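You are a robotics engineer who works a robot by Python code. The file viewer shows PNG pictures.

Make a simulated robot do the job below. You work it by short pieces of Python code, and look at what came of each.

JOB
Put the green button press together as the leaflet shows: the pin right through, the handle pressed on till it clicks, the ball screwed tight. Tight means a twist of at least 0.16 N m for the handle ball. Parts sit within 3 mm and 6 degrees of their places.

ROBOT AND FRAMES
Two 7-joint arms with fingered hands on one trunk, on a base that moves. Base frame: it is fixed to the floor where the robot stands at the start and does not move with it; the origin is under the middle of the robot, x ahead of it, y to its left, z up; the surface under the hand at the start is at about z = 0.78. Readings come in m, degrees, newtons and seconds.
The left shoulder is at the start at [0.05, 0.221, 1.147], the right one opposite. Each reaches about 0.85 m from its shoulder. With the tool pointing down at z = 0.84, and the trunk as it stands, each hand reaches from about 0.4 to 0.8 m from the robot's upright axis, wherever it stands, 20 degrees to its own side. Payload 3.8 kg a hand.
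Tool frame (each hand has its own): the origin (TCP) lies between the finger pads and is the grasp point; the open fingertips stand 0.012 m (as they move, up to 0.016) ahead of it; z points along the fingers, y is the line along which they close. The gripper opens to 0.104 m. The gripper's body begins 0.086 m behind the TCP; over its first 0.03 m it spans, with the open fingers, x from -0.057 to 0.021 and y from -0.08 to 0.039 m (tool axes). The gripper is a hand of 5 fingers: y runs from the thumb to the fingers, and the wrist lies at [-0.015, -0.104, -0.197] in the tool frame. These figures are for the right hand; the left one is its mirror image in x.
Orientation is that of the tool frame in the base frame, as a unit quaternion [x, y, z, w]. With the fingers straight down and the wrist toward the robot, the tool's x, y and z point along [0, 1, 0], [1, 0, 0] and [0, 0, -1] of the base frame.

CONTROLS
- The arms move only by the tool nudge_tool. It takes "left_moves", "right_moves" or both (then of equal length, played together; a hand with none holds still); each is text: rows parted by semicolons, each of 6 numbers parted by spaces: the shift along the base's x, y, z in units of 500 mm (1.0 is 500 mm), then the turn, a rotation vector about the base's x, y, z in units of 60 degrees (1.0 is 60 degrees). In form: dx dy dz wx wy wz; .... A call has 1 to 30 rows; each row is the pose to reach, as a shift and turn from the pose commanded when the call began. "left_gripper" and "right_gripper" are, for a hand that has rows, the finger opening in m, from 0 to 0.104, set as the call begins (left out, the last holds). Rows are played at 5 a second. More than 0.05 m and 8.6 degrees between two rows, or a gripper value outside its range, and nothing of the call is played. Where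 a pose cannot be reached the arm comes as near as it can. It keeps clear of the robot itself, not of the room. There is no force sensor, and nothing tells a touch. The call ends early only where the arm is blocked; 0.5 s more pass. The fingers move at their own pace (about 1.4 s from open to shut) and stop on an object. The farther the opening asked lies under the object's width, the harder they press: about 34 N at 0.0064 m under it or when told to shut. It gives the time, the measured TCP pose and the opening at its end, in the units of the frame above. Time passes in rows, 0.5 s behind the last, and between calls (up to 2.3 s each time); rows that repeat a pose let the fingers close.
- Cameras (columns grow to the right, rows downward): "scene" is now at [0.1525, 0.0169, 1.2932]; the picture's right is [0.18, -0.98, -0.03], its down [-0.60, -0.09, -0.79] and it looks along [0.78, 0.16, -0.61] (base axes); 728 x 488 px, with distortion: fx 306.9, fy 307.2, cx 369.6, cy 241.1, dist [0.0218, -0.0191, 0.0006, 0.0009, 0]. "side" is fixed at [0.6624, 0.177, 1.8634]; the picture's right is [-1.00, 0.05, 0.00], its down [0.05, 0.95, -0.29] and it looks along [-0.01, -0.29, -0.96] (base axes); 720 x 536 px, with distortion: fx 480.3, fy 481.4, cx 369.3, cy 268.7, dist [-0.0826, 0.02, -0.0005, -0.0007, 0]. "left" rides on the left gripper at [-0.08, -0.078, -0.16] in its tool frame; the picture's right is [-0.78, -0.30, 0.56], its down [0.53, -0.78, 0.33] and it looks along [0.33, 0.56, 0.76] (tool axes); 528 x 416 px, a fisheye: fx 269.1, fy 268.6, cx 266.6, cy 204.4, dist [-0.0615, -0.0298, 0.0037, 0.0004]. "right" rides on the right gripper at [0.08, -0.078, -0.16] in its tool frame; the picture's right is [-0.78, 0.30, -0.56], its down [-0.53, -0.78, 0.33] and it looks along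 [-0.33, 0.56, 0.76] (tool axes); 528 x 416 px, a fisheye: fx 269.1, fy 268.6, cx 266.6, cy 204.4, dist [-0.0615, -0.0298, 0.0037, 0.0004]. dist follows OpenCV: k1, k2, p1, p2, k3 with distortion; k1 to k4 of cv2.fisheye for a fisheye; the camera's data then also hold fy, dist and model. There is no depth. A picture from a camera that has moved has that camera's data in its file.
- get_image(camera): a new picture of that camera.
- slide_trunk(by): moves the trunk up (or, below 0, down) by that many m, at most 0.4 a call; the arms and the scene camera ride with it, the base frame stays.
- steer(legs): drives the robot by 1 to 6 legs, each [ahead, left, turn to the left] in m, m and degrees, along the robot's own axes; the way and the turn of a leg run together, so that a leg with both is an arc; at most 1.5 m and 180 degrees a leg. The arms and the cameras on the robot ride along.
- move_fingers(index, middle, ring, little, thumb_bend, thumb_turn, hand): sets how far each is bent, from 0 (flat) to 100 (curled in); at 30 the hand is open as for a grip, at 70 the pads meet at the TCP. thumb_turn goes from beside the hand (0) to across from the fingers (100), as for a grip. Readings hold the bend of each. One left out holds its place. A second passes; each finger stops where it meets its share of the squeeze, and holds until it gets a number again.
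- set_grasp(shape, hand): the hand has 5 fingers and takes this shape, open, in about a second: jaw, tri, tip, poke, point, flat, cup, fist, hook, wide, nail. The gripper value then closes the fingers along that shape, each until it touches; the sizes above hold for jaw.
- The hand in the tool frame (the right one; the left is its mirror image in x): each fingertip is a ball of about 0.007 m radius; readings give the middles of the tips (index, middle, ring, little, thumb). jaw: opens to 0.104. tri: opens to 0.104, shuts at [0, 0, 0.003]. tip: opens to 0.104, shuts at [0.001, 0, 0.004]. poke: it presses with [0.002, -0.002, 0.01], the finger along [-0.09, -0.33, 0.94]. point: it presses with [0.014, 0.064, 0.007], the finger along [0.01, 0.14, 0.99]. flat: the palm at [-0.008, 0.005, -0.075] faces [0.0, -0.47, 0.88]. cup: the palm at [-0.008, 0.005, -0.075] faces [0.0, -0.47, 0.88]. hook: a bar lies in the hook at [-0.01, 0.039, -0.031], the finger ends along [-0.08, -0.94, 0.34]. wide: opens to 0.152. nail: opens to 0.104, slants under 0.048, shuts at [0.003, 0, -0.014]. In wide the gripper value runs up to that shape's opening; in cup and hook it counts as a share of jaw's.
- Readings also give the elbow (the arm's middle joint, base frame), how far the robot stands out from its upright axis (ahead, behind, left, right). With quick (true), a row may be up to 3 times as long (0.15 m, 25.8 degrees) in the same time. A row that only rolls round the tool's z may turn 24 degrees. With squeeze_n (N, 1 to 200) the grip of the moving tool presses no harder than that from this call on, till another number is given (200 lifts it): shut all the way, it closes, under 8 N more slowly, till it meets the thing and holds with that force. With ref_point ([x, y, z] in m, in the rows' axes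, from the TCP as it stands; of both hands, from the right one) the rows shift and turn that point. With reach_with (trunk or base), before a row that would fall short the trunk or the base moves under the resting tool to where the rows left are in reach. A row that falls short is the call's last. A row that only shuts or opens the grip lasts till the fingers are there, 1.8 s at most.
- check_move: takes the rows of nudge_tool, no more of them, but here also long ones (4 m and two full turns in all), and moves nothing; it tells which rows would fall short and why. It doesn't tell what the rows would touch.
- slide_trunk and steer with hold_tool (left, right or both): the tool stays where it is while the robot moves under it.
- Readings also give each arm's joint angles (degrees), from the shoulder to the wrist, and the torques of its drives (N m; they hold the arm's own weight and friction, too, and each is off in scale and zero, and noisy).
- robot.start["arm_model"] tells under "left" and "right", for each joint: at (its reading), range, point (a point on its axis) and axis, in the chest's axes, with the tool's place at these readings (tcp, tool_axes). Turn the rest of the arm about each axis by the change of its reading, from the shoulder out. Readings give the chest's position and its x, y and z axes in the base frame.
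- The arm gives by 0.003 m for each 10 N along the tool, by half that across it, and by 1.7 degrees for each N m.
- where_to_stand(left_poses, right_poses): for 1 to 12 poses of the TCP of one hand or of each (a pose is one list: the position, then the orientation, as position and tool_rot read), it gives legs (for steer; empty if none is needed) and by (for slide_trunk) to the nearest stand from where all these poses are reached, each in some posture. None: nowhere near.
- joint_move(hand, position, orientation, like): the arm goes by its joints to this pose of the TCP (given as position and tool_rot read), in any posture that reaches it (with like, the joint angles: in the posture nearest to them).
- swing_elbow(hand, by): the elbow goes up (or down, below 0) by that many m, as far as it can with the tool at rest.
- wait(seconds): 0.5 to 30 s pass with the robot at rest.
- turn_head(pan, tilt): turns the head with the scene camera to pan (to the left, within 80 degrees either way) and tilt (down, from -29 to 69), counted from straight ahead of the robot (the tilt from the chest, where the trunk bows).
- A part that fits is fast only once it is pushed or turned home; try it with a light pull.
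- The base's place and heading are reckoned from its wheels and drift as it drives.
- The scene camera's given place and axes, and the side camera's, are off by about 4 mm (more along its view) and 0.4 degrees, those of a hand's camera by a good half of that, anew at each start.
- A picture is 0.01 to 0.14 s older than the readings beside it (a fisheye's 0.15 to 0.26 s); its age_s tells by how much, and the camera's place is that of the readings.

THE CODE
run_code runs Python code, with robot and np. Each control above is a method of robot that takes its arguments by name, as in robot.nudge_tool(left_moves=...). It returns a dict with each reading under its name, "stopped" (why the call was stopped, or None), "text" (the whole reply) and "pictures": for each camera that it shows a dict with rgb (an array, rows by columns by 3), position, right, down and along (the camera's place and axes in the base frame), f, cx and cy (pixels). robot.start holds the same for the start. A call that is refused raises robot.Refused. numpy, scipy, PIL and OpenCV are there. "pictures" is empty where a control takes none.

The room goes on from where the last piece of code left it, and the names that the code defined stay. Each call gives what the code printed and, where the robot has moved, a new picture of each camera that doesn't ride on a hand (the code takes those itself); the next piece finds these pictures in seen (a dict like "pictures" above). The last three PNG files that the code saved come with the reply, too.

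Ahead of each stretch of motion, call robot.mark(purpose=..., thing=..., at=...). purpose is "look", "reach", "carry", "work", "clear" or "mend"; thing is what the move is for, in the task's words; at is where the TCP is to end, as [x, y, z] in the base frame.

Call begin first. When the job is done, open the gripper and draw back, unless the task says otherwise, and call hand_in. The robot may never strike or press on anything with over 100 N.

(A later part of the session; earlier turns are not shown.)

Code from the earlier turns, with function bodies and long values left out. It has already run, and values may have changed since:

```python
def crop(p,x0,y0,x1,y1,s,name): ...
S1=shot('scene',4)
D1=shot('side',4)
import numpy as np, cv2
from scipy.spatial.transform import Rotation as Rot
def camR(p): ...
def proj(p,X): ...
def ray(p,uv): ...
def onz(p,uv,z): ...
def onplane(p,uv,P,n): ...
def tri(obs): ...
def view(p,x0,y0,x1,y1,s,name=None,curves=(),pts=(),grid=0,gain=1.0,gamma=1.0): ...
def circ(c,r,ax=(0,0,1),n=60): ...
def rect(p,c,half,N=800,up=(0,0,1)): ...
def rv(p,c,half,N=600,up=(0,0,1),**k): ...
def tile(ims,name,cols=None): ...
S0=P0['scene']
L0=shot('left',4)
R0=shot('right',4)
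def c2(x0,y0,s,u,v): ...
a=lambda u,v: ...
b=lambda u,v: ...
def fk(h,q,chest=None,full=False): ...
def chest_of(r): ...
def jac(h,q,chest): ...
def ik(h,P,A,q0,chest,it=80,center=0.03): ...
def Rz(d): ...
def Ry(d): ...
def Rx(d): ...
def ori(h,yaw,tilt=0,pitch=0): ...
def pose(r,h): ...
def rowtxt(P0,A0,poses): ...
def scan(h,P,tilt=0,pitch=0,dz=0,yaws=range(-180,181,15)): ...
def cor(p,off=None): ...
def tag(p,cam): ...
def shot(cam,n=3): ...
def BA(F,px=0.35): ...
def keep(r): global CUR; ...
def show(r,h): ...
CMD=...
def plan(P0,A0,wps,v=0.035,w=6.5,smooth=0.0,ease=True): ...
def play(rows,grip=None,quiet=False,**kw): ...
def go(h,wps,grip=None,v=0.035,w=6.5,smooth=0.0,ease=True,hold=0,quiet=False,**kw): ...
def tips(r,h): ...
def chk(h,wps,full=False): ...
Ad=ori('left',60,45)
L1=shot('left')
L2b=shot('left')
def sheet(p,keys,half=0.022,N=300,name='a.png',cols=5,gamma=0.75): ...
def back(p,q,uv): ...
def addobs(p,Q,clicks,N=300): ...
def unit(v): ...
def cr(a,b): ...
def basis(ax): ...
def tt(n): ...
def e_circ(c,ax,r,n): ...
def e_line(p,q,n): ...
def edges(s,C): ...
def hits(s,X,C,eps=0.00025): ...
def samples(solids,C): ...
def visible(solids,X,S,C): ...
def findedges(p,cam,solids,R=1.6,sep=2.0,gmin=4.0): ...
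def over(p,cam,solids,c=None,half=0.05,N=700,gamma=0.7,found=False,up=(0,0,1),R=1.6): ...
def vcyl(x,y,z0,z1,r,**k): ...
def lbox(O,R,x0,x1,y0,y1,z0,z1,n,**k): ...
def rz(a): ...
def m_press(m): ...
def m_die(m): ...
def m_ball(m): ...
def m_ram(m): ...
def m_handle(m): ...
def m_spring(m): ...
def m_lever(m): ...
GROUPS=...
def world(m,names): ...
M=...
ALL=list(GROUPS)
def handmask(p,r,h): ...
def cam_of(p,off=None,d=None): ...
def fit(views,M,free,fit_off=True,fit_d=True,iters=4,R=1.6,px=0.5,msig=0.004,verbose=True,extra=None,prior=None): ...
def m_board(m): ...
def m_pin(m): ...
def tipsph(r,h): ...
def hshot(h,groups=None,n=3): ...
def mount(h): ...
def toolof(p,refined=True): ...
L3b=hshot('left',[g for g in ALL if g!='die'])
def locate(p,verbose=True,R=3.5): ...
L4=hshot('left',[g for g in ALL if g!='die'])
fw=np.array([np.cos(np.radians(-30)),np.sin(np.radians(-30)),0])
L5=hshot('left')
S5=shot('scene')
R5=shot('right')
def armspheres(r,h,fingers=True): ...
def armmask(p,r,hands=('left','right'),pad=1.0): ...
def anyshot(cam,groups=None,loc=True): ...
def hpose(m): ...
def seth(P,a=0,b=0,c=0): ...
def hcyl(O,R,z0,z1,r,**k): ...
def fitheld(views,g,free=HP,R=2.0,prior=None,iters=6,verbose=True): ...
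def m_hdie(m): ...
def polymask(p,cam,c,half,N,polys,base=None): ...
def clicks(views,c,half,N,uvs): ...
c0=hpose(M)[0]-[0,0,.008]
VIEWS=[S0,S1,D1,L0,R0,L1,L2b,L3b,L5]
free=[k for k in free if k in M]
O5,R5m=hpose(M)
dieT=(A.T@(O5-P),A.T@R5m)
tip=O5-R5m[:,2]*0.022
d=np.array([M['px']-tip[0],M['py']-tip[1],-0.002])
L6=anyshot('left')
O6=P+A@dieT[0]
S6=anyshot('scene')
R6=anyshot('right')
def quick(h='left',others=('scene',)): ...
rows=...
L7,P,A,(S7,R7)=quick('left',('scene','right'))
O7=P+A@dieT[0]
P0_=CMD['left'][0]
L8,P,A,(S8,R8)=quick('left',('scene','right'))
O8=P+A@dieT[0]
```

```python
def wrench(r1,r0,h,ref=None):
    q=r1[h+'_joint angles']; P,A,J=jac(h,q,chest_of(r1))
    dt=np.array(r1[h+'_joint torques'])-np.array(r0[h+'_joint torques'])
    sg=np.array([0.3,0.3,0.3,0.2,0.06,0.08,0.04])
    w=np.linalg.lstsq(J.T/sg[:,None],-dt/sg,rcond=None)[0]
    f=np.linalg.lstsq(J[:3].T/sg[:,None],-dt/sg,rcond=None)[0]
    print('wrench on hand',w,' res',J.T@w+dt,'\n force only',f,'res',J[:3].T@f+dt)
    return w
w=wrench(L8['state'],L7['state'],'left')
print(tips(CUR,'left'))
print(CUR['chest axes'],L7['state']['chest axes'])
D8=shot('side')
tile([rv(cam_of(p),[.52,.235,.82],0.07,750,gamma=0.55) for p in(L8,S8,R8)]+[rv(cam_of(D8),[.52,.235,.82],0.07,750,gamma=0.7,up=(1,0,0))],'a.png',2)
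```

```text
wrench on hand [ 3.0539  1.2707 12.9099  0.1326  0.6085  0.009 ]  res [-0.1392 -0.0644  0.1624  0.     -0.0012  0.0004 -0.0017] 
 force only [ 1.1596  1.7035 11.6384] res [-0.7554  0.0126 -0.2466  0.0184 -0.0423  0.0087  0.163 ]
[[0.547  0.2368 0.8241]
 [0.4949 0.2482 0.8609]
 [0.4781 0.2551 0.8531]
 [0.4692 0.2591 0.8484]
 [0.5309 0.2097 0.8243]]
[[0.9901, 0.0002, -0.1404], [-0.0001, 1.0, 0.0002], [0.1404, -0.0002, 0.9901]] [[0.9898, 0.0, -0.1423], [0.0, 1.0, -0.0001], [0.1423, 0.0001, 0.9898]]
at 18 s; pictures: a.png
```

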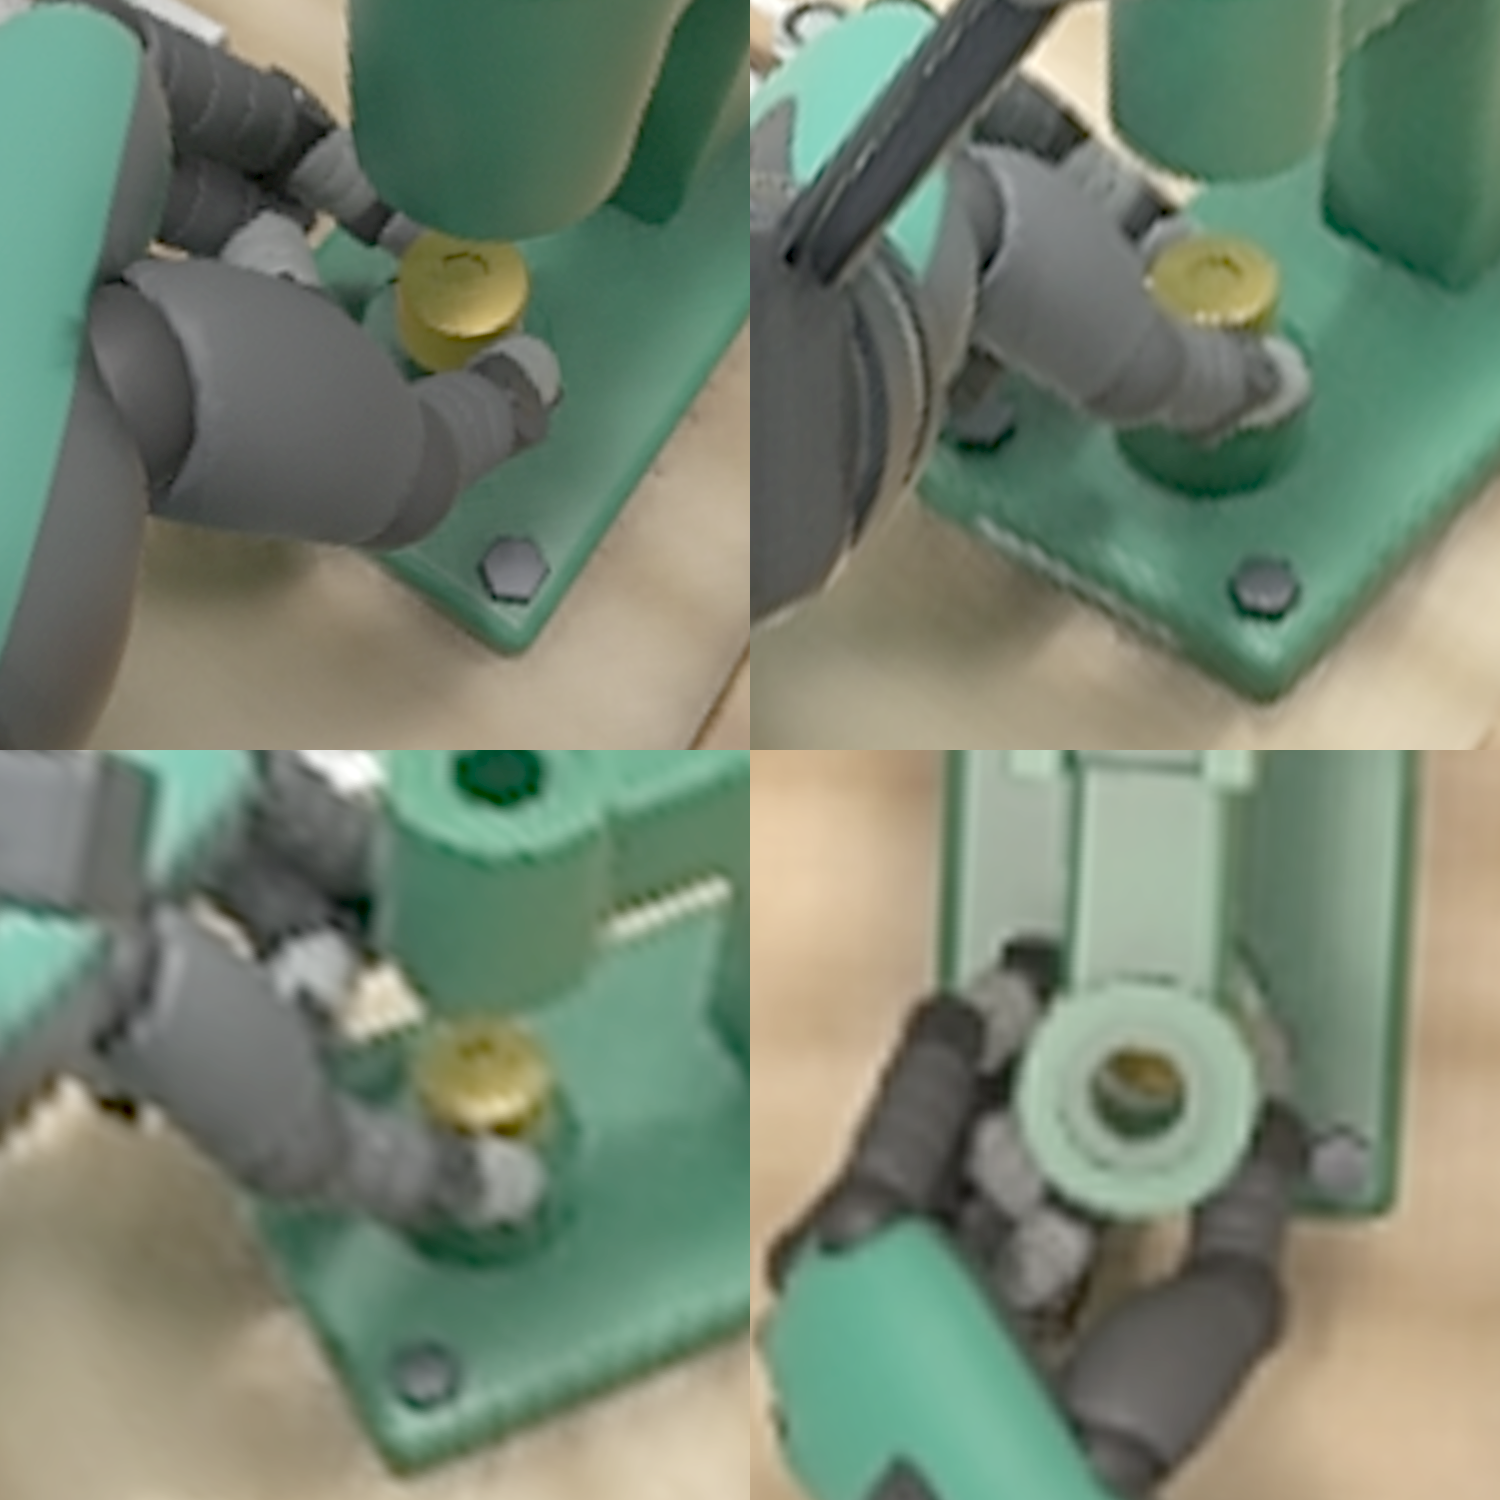

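```python
P0_=CMD['left'][0]
robot.mark(purpose="clear", thing="die", at=[float(x) for x in P0_+[0,0,0.004]])
r=play({'left':[(P0_+[0,-0.0004,z],Ad) for z in(0.002,0.004,0.004)]},{'left':0.031})
L9,P,A,(S9,R9)=quick('left',('scene','right'))
w=wrench(CUR,L7['state'],'left')
Os=np.array([M['px'],M['py'],M['za']+0.0158]); seth(Os)
tile([over(dict(p,mask=None),cam_of(p),m_hdie(M)+m_press(M),Os-[0,0,.005],0.035,600) for p in(L9,S9,R9)],'a.png',3)
```

```text
t 18.7 stopped None left P [0.5359 0.2237 0.8267] w 0.0291 bend [62.0, 100.0, 100.0, 100.0, 59.0, 100.0]
  q [29.7, 56.8, -49.6, 120.8, -2.6, -71.0, 138.4] tau [8.94, 4.68, 4.73, 2.29, -0.32, -0.02, 0.01] chest [0.0111, 0.0002, 1.1523]
  dev mm [-1.4458 -2.3634  3.218 ] deg [ 0.2147 -0.1147 -0.2573]
  tips [[-0.0014, 0.0181, 0.0026], [0.0081, -0.0016, -0.0586], [0.0263, -0.0043, -0.0659], [0.0365, -0.0053, -0.0694], [-0.0013, -0.023, 0.0032]]
[(892, 0.203)]

  d left [-0.01 -0.2   2.59] [-0.022 -0.104 -0.021]
  tool(img) [538.3342 225.0831 824.2053]  -cmd [ 0.9884 -0.9802  0.7234] [ 0.0389 -0.051  -0.2877]  cam-cmd [-0.7799 -1.7594  2.5134]  read-cmd [-1.4458 -2.3634  3.218 ]
[(1070, 0.149)]

  d scene [ 0.15 -0.33  0.33] [0.065 0.    0.049]
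[(931, 0.14)]

  d right [-1.19 -0.23  0.92] [-0.012  0.109 -0.028]
wrench on hand [-0.7834  0.1572  3.296  -0.0877 -0.3669 -0.23  ]  res [ 0.1762  0.0821 -0.2055 -0.      0.0016 -0.0004  0.0022] 
 force only [ 0.6252 -0.7107  3.9022] res [ 0.5553 -0.1652  0.0495 -0.0251  0.072  -0.0593  0.0252]
at 19 s; pictures: scene, side, a.png
```

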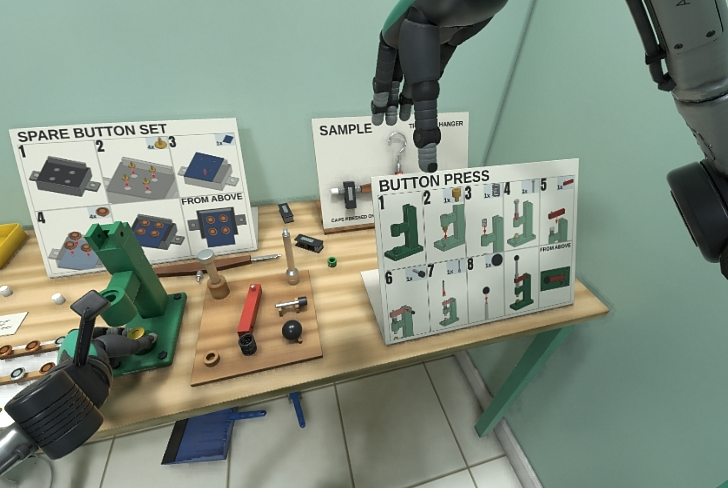

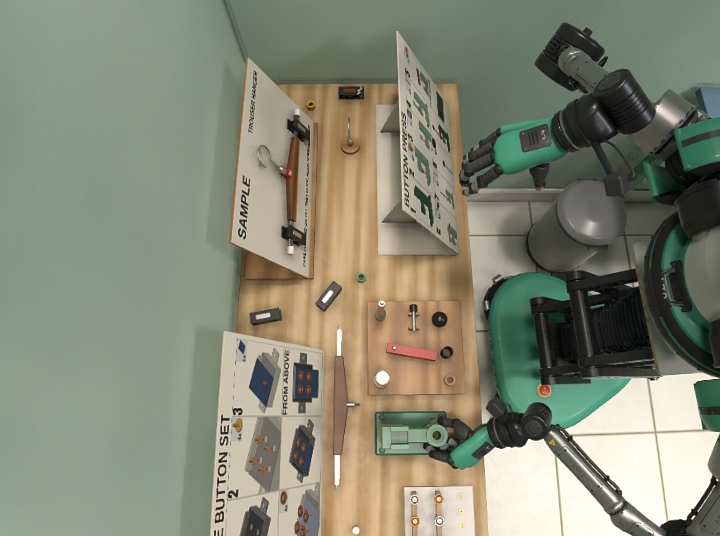

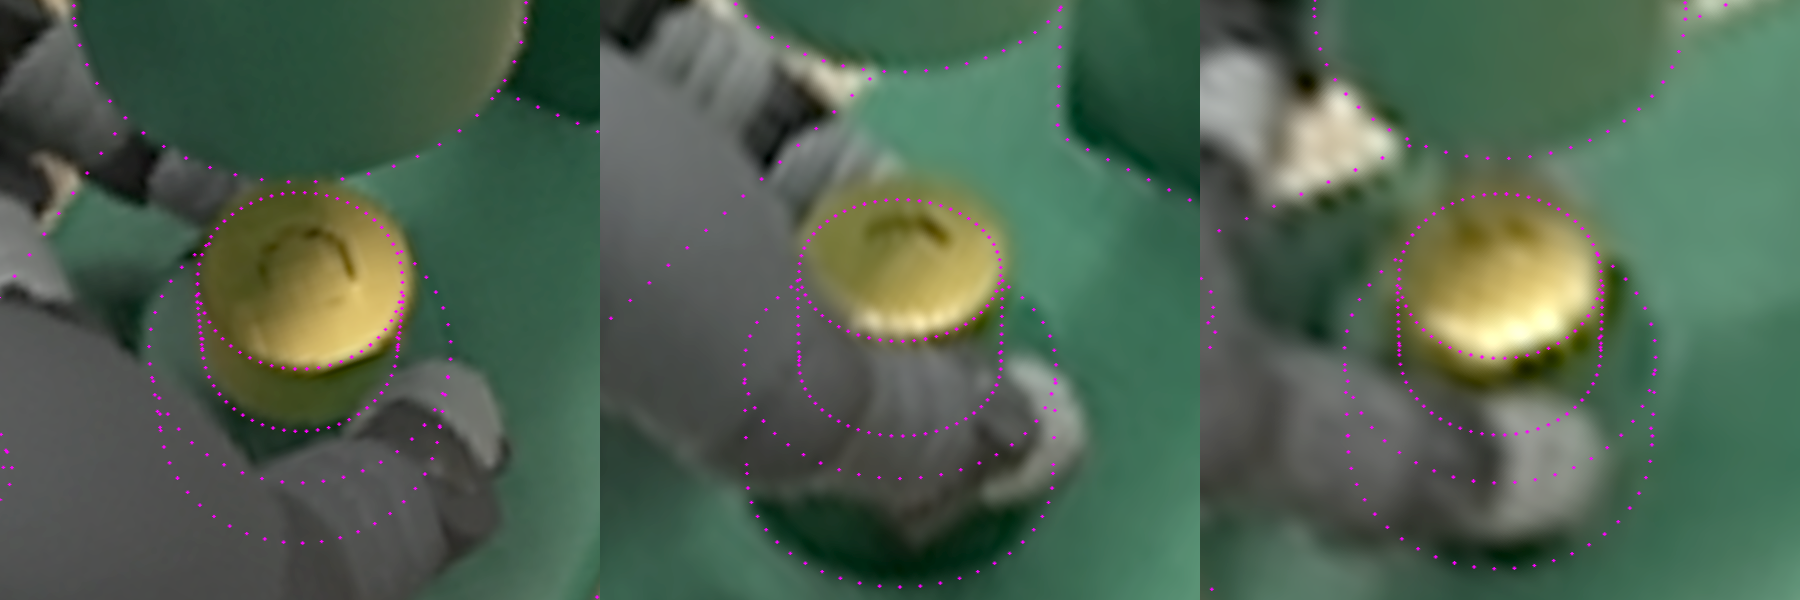

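```python
sprC=np.array([M['sx'],M['sy'],M['sz']-0.008])
for yaw,tl in((80,40),(75,30),(70,20)):
    As=ori('left',yaw,tl); Ps=sprC-As@np.array([0,0,0.003]); f2=Rz(yaw-90)@[1,0,0]
    P0_=CMD['left'][0]
    wps=[(P0_+[0,0,0.012],Ad),(P0_-fw*0.05+[0,0,0.02],Ad),(np.array([0.465,0.19,0.85]),ori('left',(60+yaw)/2,(45+tl)/2)),(Ps-As[:,2]*0.035,As),(Ps,As),(Ps+[0,0,0.04],As),(np.array([0.51,0.17,0.96]),As),(np.array([0.538,0.228,0.955]),As),(np.array([0.538,0.228,0.94]),As)]
    print(yaw,tl,end=' '); chk('left',wps)
```

```text
80 40 every row is in reach
75 30 every row is in reach
70 20 every row is in reach
at 19 s; pictures: scene, side
```

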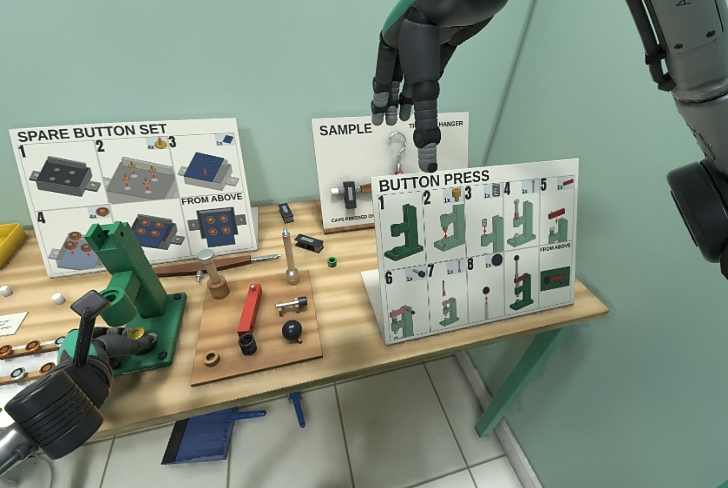

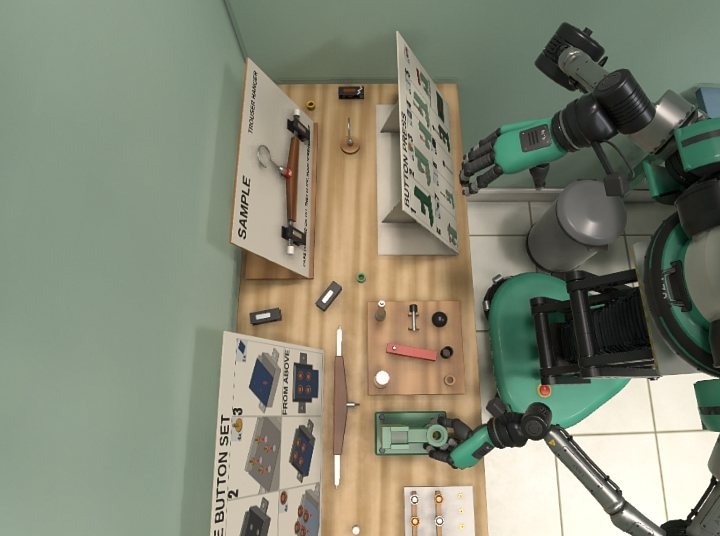

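```python
As=ori('left',75,30); Ps=sprC-As@np.array([0,0,0.003])
P0_=CMD['left'][0]
robot.mark(purpose="clear", thing="die", at=[float(x) for x in P0_-fw*0.055+[0,0,0.016]])
rows=[(P0_+[0,0,0.004],Ad),(P0_+[0,0,0.007]-fw*0.003,Ad),(P0_+[0,0,0.009]-fw*0.012,Ad),(P0_+[0,0,0.011]-fw*0.028,Ad)]
rows+=plan(*rows[-1],[(P0_-fw*0.056+[0,0,0.016],Ad),(np.array([0.462,0.2,0.848]),ori('left',64,42)),(Ps-As[:,2]*0.035+[-0.004,0.012,0.004],As),(Ps-As[:,2]*0.03,As)],v=0.03,smooth=0.45)
r=play({'left':rows},{'left':0.044})
robot.mark(purpose="reach", thing="spring", at=[float(x) for x in Ps])
L10,P,A,(S10,R10)=quick('left',('scene','right'))
seth(Os); vs=fitheld([L10,S10,R10],'hdie',prior=dict(ha_=0.005,hb_=0.005)); print('seat',Os)
print('spring in tool',A.T@(sprC-P)*1000)
ims=[over(dict(p,mask=None),cam_of(p),m_hdie(M)+m_press(M),Os-[0,0,.005],0.035,500) for p in(L10,S10,R10)]
ims+=[rv(cam_of(p),Os-[0,0,.005],0.035,500,gamma=0.7) for p in(L10,S10)]+[over(dict(L10,mask=None),cam_of(L10),m_spring(M)+m_lever(M),sprC,0.05,500)]
tile(ims,'a.png',3)
```

```text
t 22.0 stopped None left P [0.4737 0.0645 0.8368] w 0.0437 bend [53.0, 93.0, 95.0, 96.0, 54.0, 100.0]
  q [28.9, 10.2, -50.9, 112.2, -26.4, -115.2, 121.1] tau [10.13, -1.91, 2.18, 4.76, -0.66, 0.32, 0.1] chest [0.0106, -0.0005, 1.1522]
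  dev mm [2.0066 0.7226 0.2596] deg [-0.1552  0.0981  0.0851]
  tips [[-0.0003, 0.0294, 0.0037], [0.0083, -0.0038, -0.0466], [0.0254, -0.0068, -0.0563], [0.0371, -0.008, -0.0617], [0.0001, -0.03, 0.0021]]
[(1010, 0.218)]

  d left [3.69 0.64 0.93] [-0.006  0.055  0.044]
  tool(img) [475.5729  62.3313 835.2779]  -cmd [ 3.8795 -1.4461 -1.2625] [-0.0294  0.1179  0.1423]  cam-cmd [0.994  0.3639 0.1931]  read-cmd [2.0066 0.7226 0.2596]
[(990, 0.174)]

  d scene [-0.13  0.27  0.29] [ 0.026 -0.039 -0.023]
[(905, 0.145)]

  d right [-0.1  -0.42  0.94] [-0.031  0.017 -0.036]
hdie at [538.8547 228.242  826.4417] tilt x,y, yaw deg [ 0.7942 -0.7522  0.    ] sd {'hx_': np.float64(0.36), 'hy_': np.float64(0.45), 'hz_': np.float64(0.47), 'ha_': np.float64(1.88), 'hb_': np.float64(2.19)}
seat [0.5399 0.2284 0.8259]
spring in tool [ 2.8818  0.39   29.8514]
at 22 s; pictures: scene, side, a.png
```

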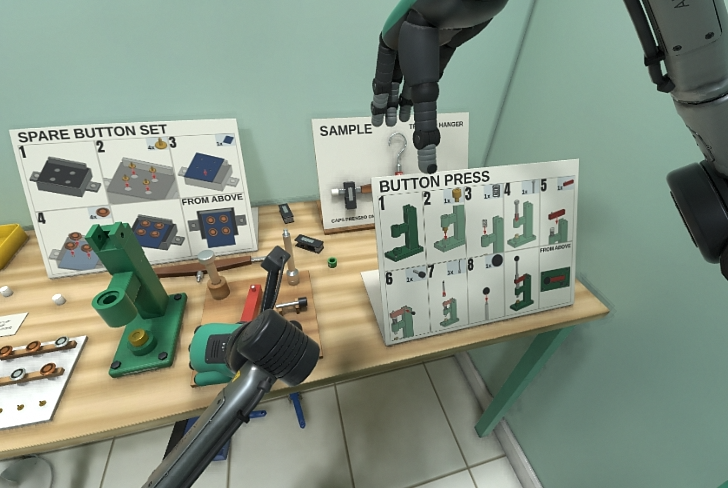

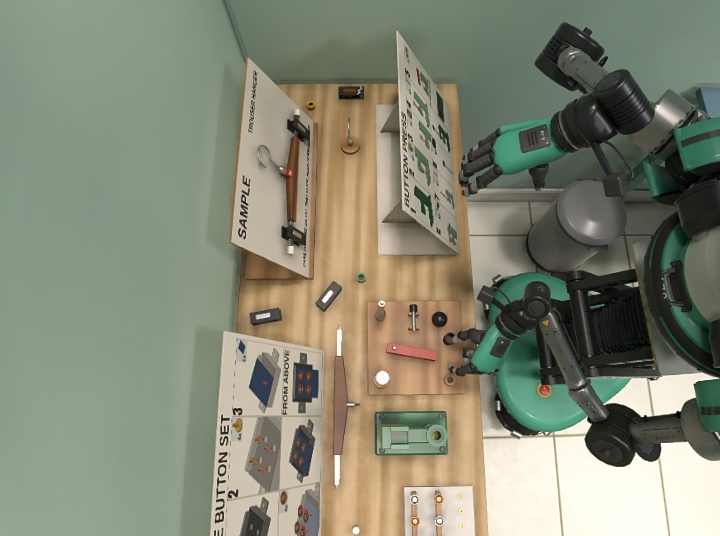

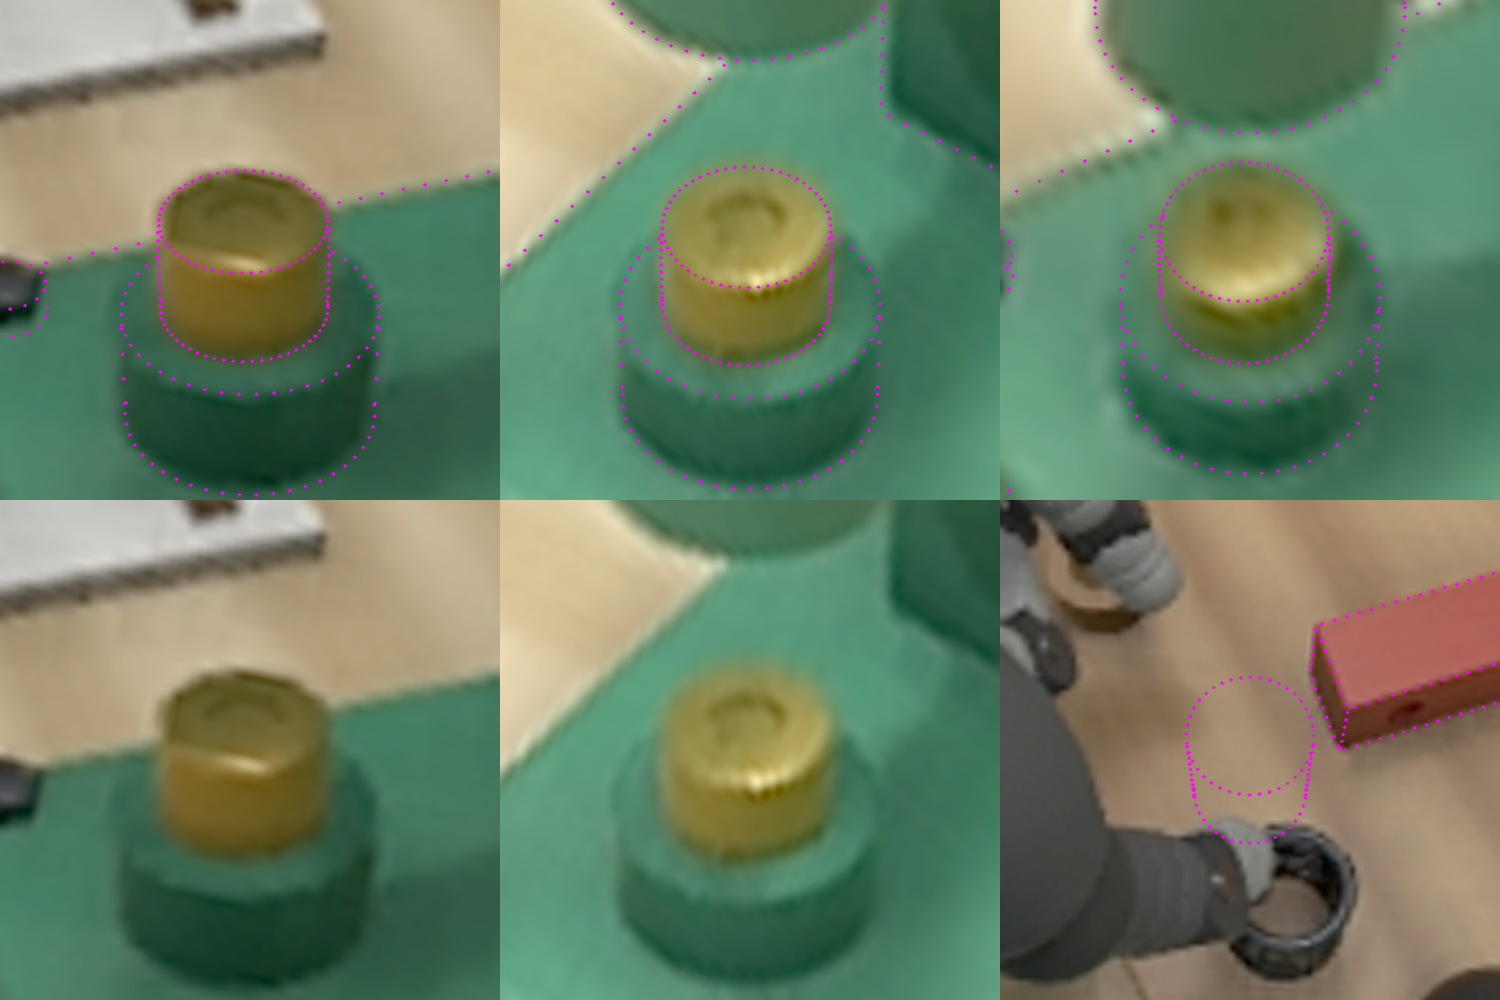

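```python
D10=anyshot('side')
sp0=np.array([M['sx'],M['sy'],M['sz']])
print(tips(CUR,'left')); 
wrench(CUR,L2b['state'],'left') if False else None
c=sp0+[0,-0.025,-0.01]
ims=[over(dict(L10,mask=None),cam_of(L10),tipsph(CUR,'left')+m_ball(M),c,0.05,750,gamma=0.6),over(dict(R10,mask=None),cam_of(R10),tipsph(CUR,'left')+m_ball(M),c,0.05,750,gamma=0.6),over(dict(D10,mask=None),cam_of(D10),tipsph(CUR,'left')+m_ball(M)+m_spring(M),c,0.05,750,gamma=0.7,up=(1,0,0))]
tile(ims,'a.png',2)
for P_,A_ in rows[-9:]: print(P_, P_+A_@np.array([0,-0.03,0.016]))
```

```text
[[0.4833 0.0924 0.8337]
 [0.4433 0.0688 0.873 ]
 [0.4236 0.0709 0.8729]
 [0.4108 0.0731 0.8718]
 [0.4669 0.0353 0.835 ]]
[0.4837 0.241  0.8412] [0.4789 0.2094 0.8298]
[0.4713 0.2183 0.845 ] [0.4672 0.1866 0.8334]
[0.4634 0.1929 0.8474] [0.4601 0.1613 0.8354]
[0.4629 0.1657 0.8471] [0.4604 0.1342 0.8348]
[0.4636 0.1383 0.8464] [0.4619 0.1068 0.8336]
[0.4644 0.1108 0.8457] [0.4634 0.0795 0.8325]
[0.466  0.0839 0.8438] [0.4658 0.0528 0.8301]
[0.4696 0.0694 0.8392] [0.4695 0.0384 0.8254]
[0.4717 0.0638 0.8365] [0.4717 0.0327 0.8227]
at 22 s; pictures: a.png
```

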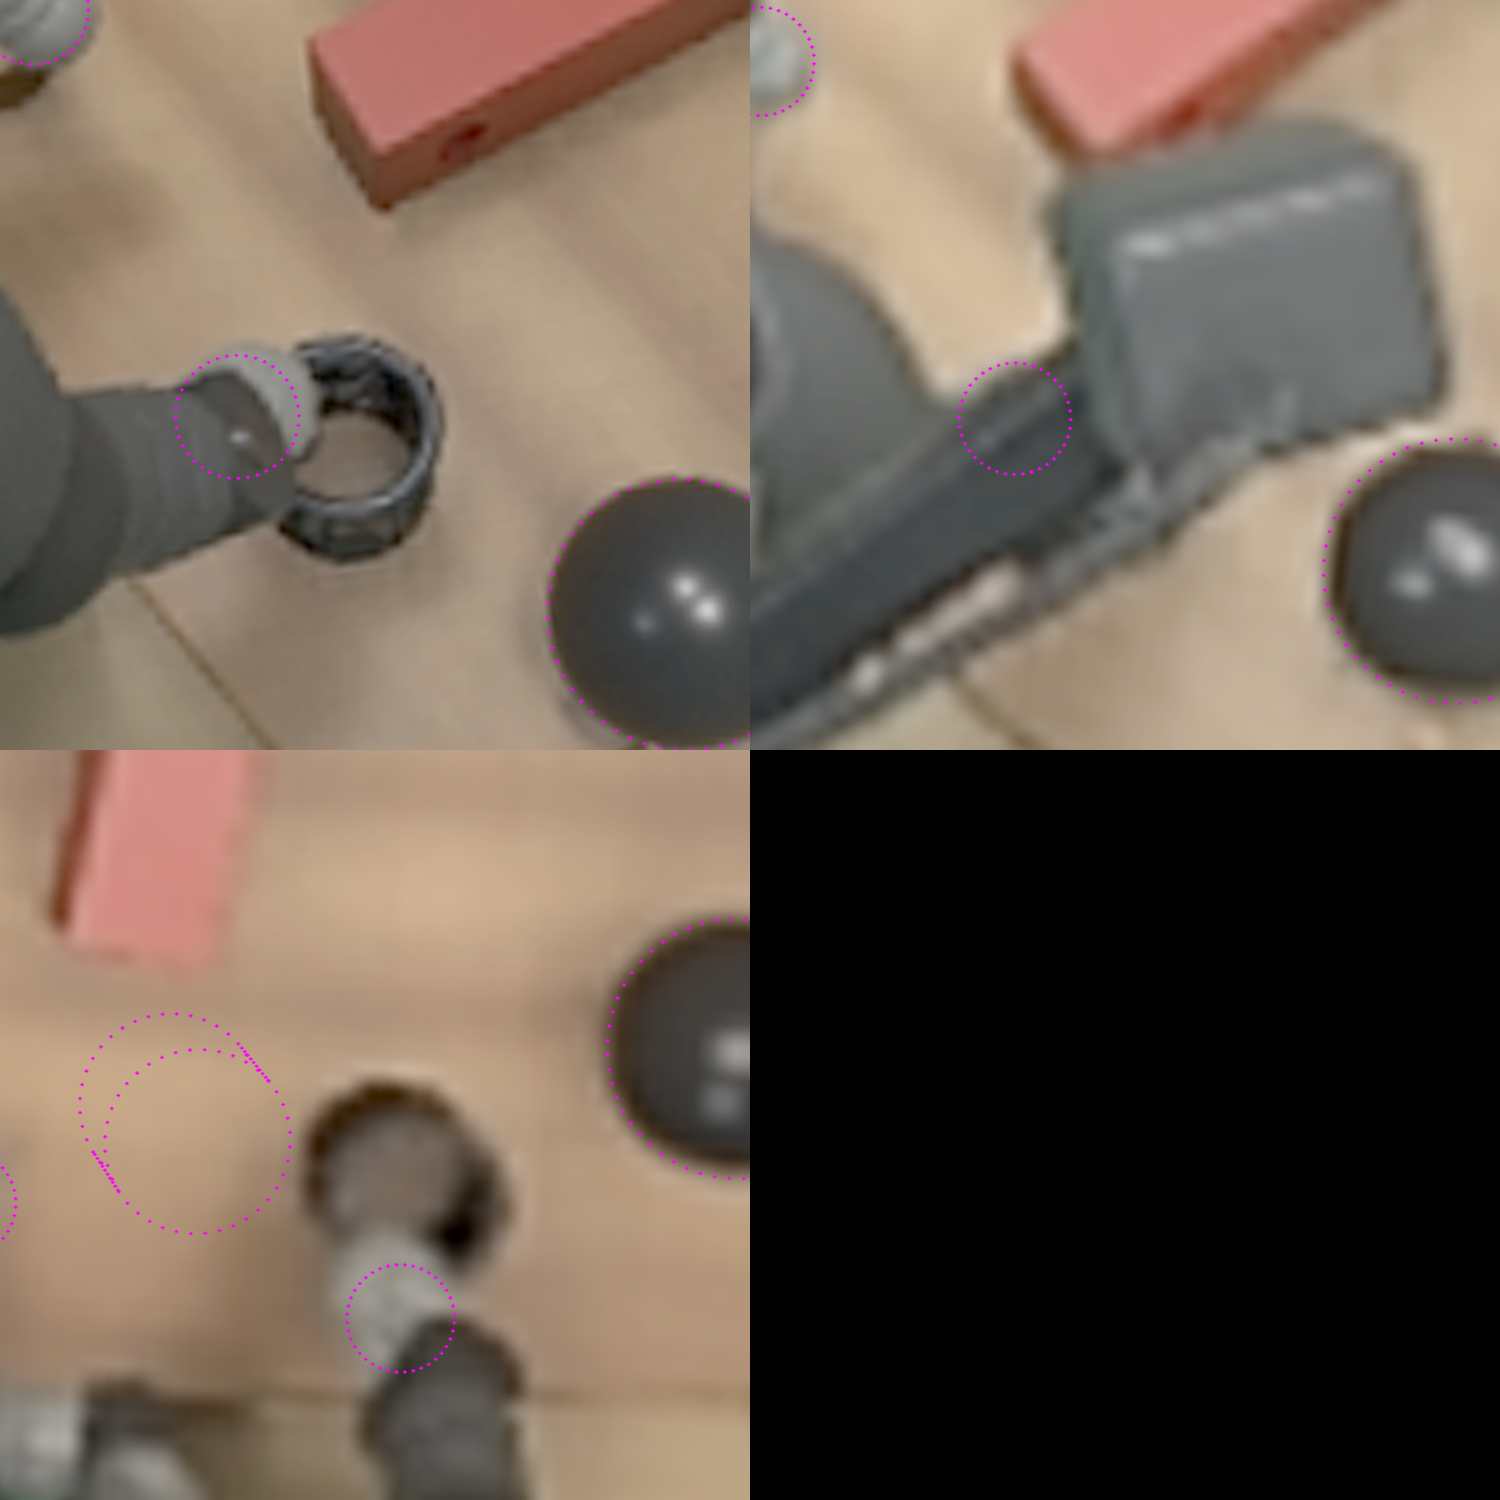

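```python
M.update(sx=0.482,sy=0.031)
obs=clicks([L10],c,0.05,750,[(352,424)]); X=onz(*obs[0],M['sz']); print(X); M.update(sx=X[0],sy=X[1])
for p in(L10,D10): p['hmask']=p['mask']
L10['hmask']=polymask(L10,cam_of(L10),c,0.05,750,[[(0,300),(200,335),(300,340),(330,400),(305,500),(260,540),(0,650)]])
D10['hmask']=polymask(D10,cam_of(D10),c,0.05,750,[[(0,300),(1,300),(1,301)]])
q=dict(L10,groups=['spring'],mask=L10['hmask']); fit([q],M,['sx','sy'],fit_off=False,fit_d=False)
STATIC=[g for g in ALL if g not in('die','spring')]
def m_die(m): return [vcyl(m['ix2'],m['iy2'],m['za'],m['iz2'],0.0118,n=40,m=6,use='abs')]
GROUPS['die']=m_die; M.update(ix2=0.5389,iy2=0.2282,iz2=0.8262)
def m_press2(m): return [s for i,s in enumerate(m_press(m)) if i!=2]
GROUPS['press2']=m_press2
STATIC=['press2','die','board','ball','ram','handle','lever','pin']
sprC=np.array([M['sx'],M['sy'],M['sz']-0.007])
As=ori('left',12,5); Ps=sprC-As@np.array([0,0,0.003])
def sim(h,rows,every=1):
    q=CUR[h+'_joint angles']; ch=chest_of(CUR)
    for i,(P,A) in enumerate(rows):
        q,e,ea=ik(h,P,A,q,ch,12,center=0.004)
        if i%every==0 or i==len(rows)-1: print(P,np.round(q),round(e,4),np.round(fk(h,q,ch,True)[2][3][0],3))
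P0_,A0_=CMD['left']
wps=[(P0_+[0,0,0.018],ori('left',68,28)),(Ps+[0,0,0.04],As),(Ps,As),(Ps+[0,0,0.05],As),(np.array([0.5,0.15,0.96]),ori('left',25,10)),(np.array([0.538,0.228,0.955]),ori('left',35,10)),(np.array([0.538,0.228,0.94]),ori('left',35,10))]
chk('left',wps); sim('left',plan(P0_,A0_,wps),2)
tile([over(q,cam_of(L10),m_spring(M),c,0.04,600,found=True)],'a.png')
```

```text
[0.4791 0.0295 0.816 ]
[(41, 0.331)]
sx=478.60(0.13) sy=30.35(0.14)
every row is in reach
[0.4717 0.0638 0.8442] [  29.   11.  -50.  114.  -25. -115.  118.] 0.0 [0.171 0.253 0.882]
[0.4726 0.0593 0.8542] [  30.   13.  -49.  118.  -20. -112.  107.] 0.0 [0.176 0.266 0.886]
[0.474  0.0524 0.8537] [  32.   16.  -49.  118.  -15. -109.   97.] 0.0 [0.182 0.277 0.891]
[0.4754 0.0456 0.8531] [  34.   17.  -49.  119.   -9. -105.   87.] 0.0 [0.19  0.287 0.898]
[0.4769 0.0388 0.8526] [  36.   19.  -49.  118.   -2. -102.   77.] 0.0 [0.2   0.294 0.906]
[0.4783 0.032  0.8521] [  39.   20.  -49.  116.    5. -100.   67.] 0.0 [0.212 0.3   0.915]
[0.4785 0.0306 0.8251] [ 38.  21. -51. 114.   5. -95.  67.] 0.0 [0.205 0.304 0.912]
[0.4826 0.0534 0.8806] [  41.   22.  -46.  119.   10. -103.   65.] 0.0 [0.219 0.311 0.925]
[0.4918 0.1043 0.9225] [  42.   26.  -37.  123.   15. -107.   65.] 0.0 [0.22  0.335 0.937]
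[0.5031 0.1563 0.9596] [  43.   30.  -29.  124.   20. -110.   65.] 0.0 [0.221 0.356 0.951]
[0.5322 0.2161 0.9558] [  43.   35.  -24.  119.   20. -107.   66.] 0.0 [0.214 0.377 0.96 ]
[0.538 0.228 0.94 ] [  41.   36.  -24.  117.   20. -104.   67.] 0.0 [0.206 0.383 0.958]
at 22 s; pictures: scene, side, a.png
```

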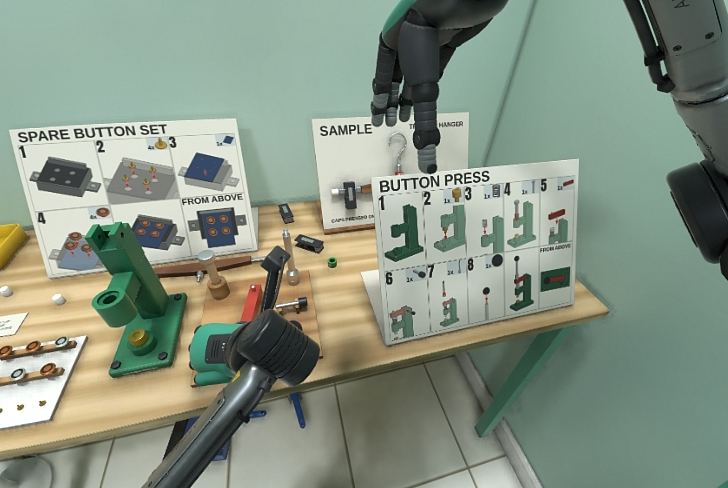

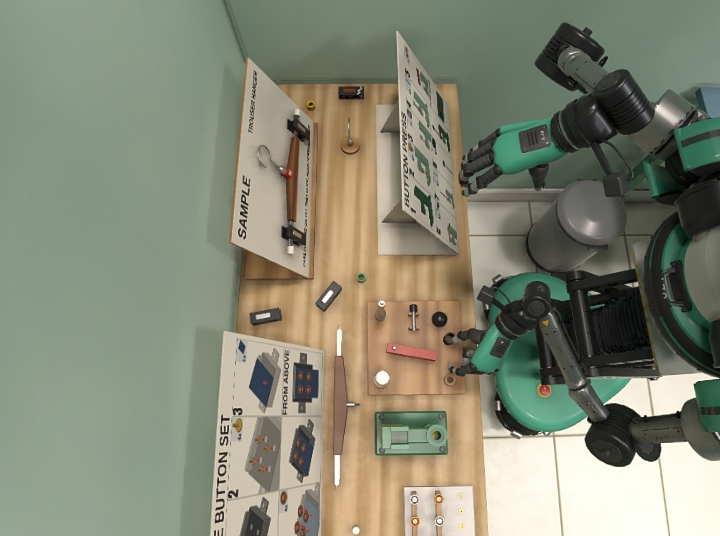

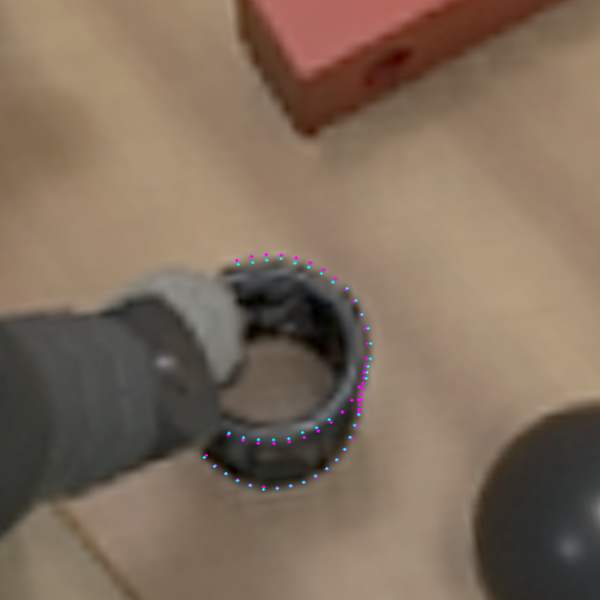

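```python
robot.mark(purpose="mend", thing="spring", at=[float(x) for x in Ps])
r=go('left',[(P0_+[0,0,0.02],ori('left',70,29)),(Ps+[0,0.006,0.046],ori('left',22,9)),(Ps+[0,0,0.03],As)],v=0.015,w=6,smooth=0.5)
L11,P,A,(S11,)=quick('left',('scene',))
q=dict(L11,groups=['spring']); fit([q],M,['sx','sy'],fit_off=False,fit_d=False)
sprC=np.array([M['sx'],M['sy'],M['sz']-0.007])
print('spring in tool',A.T@(sprC-P)*1000)
D11=anyshot('side')
tile([over(dict(p,mask=None),cam_of(p),m_spring(M)+tipsph(CUR,'left'),sprC+[0,0,.01],0.05,600,gamma=0.6) for p in(L11,S11)],'a.png')
```

```text
t 25.3 stopped None left P [0.4795 0.0287 0.8404] w 0.0437 bend [53.0, 93.0, 95.0, 96.0, 54.0, 100.0]
  q [40.3, 21.2, -51.4, 115.0, 7.2, -97.8, 67.1] tau [12.69, -0.34, 4.33, 4.54, -0.67, 0.6, 0.13] chest [0.0112, 0.0009, 1.1526]
  dev mm [ 0.9554 -1.9016 -1.5501] deg [-0.0564  0.0281 -0.0559]
  tips [[-0.0003, 0.0294, 0.0037], [0.0083, -0.0038, -0.0466], [0.0254, -0.0068, -0.0563], [0.0371, -0.008, -0.0617], [0.0001, -0.03, 0.0021]]
[(672, 0.207)]

  d left [ 1.28 -0.94  0.67] [ 0.17  -0.201  0.057]
  tool(img) [479.4383  26.9465 838.5062]  -cmd [ 0.8937 -3.655  -3.4439] [-0.1614  0.3214  0.1359]  cam-cmd [ 0.5423 -2.0161 -2.1759]  read-cmd [ 0.9554 -1.9016 -1.5501]
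[(661, 0.151)]

  d scene [-0.02 -0.09 -0.03] [ 0.044 -0.037  0.006]
[(46, 0.178)]
sx=478.76(0.12) sy=30.97(0.12)
spring in tool [ 6.6826  0.3602 29.0647]
at 25 s; pictures: scene, side, a.png
```

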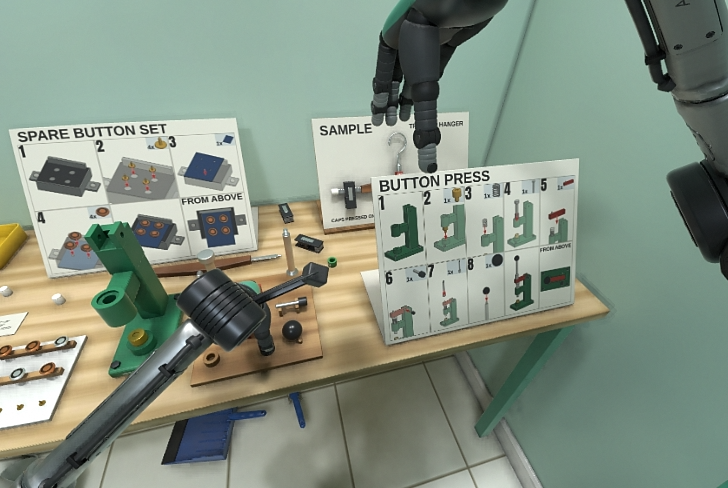

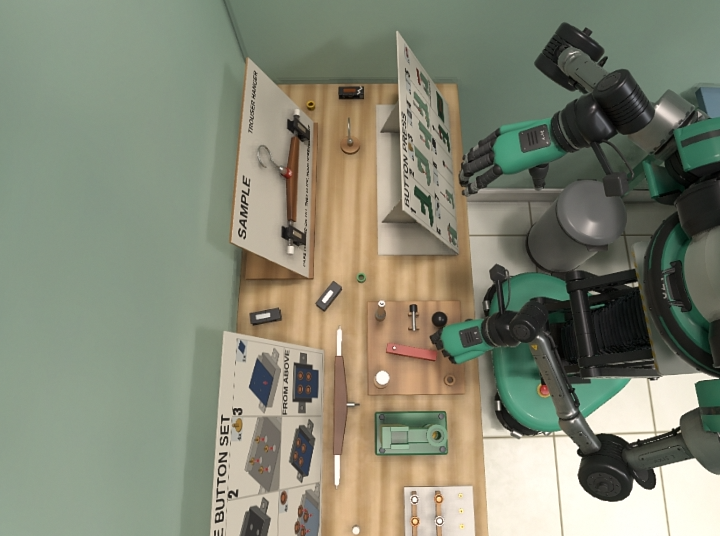

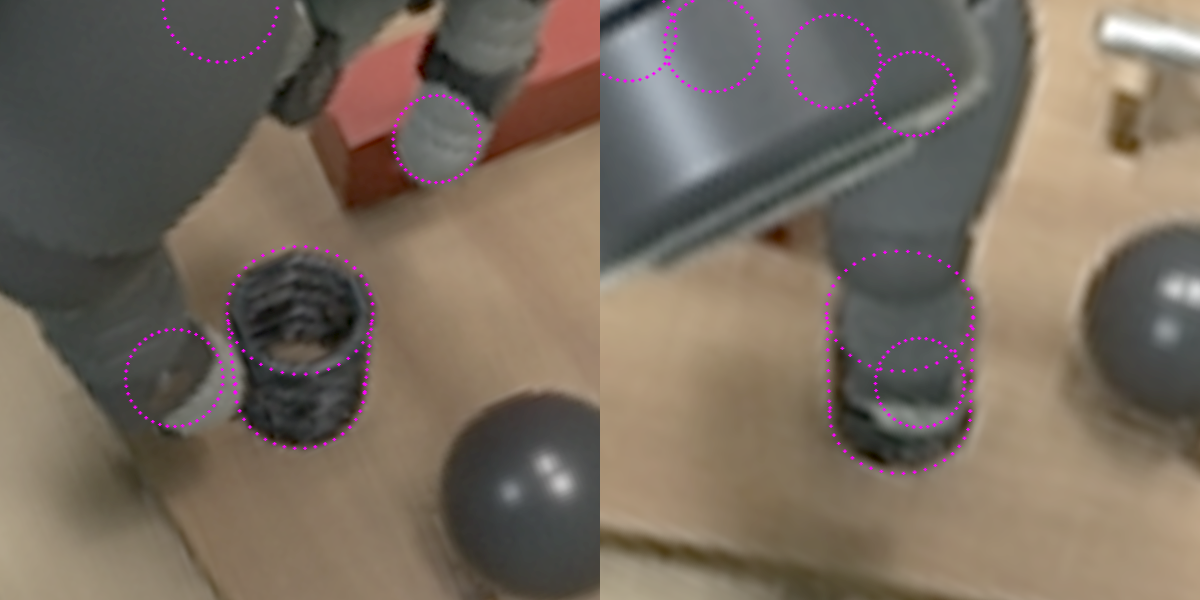

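```python
HL=[L0,L1,L2b,L3b,L4,L5,L6,L7,L8,L9,L10,L11]
def mstats(HL,h):
    T=[];Rr=[]
    for p in HL:
        c=cam_of(p); P,A=pose(p['state'],h); T.append(A.T@(c['position']-P)); Rr.append(camR(c)@A)
    T=np.array(T); Rm=Rot.from_matrix(np.array(Rr)).mean().as_matrix()
    # TCP as seen in the camera frame
    Q=np.array([-R_@t for R_,t in zip(Rr,T)])
    return T,Rm,Q
T,Rm,Q=mstats(HL,'left'); print(T*1000); print(Q*1000); print(T.mean(0)*1000,T.std(0)*1000,Q.std(0)*1000, mount('left')[0]*1000)
MT={'left':(-Rm.T@Q.mean(0),Rm)}
T,Rm,Q=mstats([R0],'right'); MT['right']=(-Rm.T@Q.mean(0),Rm)
def toolof(p,refined=True):
    t,R=MT[p['cam']]; c=cam_of(p) if refined else cam_of(p,d=np.zeros(6))
    A=camR(c).T@R; return c['position']-A@t,A
def tipsph2(p):
    P,A=toolof(p); return [dict(k='sph',c=P+A@np.array(t),r=0.007,n=40,ghost=True) for t in p['state'][p['cam']+'_fingertips']]
ims=[]
for p in(L0,L2b,L11):
    s=tipsph2(p)
    for i in(0,4): ims.append(over(dict(p,mask=None),cam_of(p),[s[i]],s[i]['c'],0.016,400,gamma=0.55,up=-toolof(p)[1][:,2]))
tile([ims[i] for i in(0,2,4,1,3,5)],'a.png',3)
P,A=toolof(L11); print(P,'spring in tool',A.T@(sprC-P)*1000)
P,A=toolof(L5); print('die centre in tool',A.T@(O5-[0,0,.008]-P)*1000)
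```

```text
[[ -81.3976  -78.5643 -161.499 ]
 [ -82.1218  -77.3007 -161.6209]
 [ -80.9428  -78.9085 -161.2458]
 [ -80.1689  -79.853  -161.3651]
 [ -78.4789  -79.2377 -159.5451]
 [ -78.7566  -76.4262 -159.149 ]
 [ -81.2593  -78.286  -159.1285]
 [ -81.5644  -77.7969 -158.8269]
 [ -81.2685  -76.6986 -160.0093]
 [ -79.7592  -75.6072 -158.3704]
 [ -81.9028  -80.5791 -158.1253]
 [ -82.1901  -77.8948 -159.301 ]]
[[  2.9549  35.8768 193.8658]
 [  3.3701  37.5169 193.4472]
 [  3.6273  36.0146 193.5673]
 [  4.2086  34.7163 193.957 ]
 [  3.9433  33.9791 191.63  ]
 [  4.3852  35.1668 190.0422]
 [  2.0151  35.6746 191.7731]
 [  1.7634  35.6547 191.4595]
 [  2.7999  36.77   191.6517]
 [  3.5392  36.0543 189.3324]
 [  0.87    34.1295 192.4554]
 [  1.3069  35.3325 192.2225]]
[ -80.8176  -78.0961 -159.8489] [1.2017 1.3895 1.2159] [1.1147 0.9716 1.3996] [ -80.9234  -78.6568 -160.3695]
[0.479  0.0274 0.8396] spring in tool [ 6.2687  0.6403 30.2236]
die centre in tool [0.7852 3.4163 1.4449]
at 25 s; pictures: a.png
```

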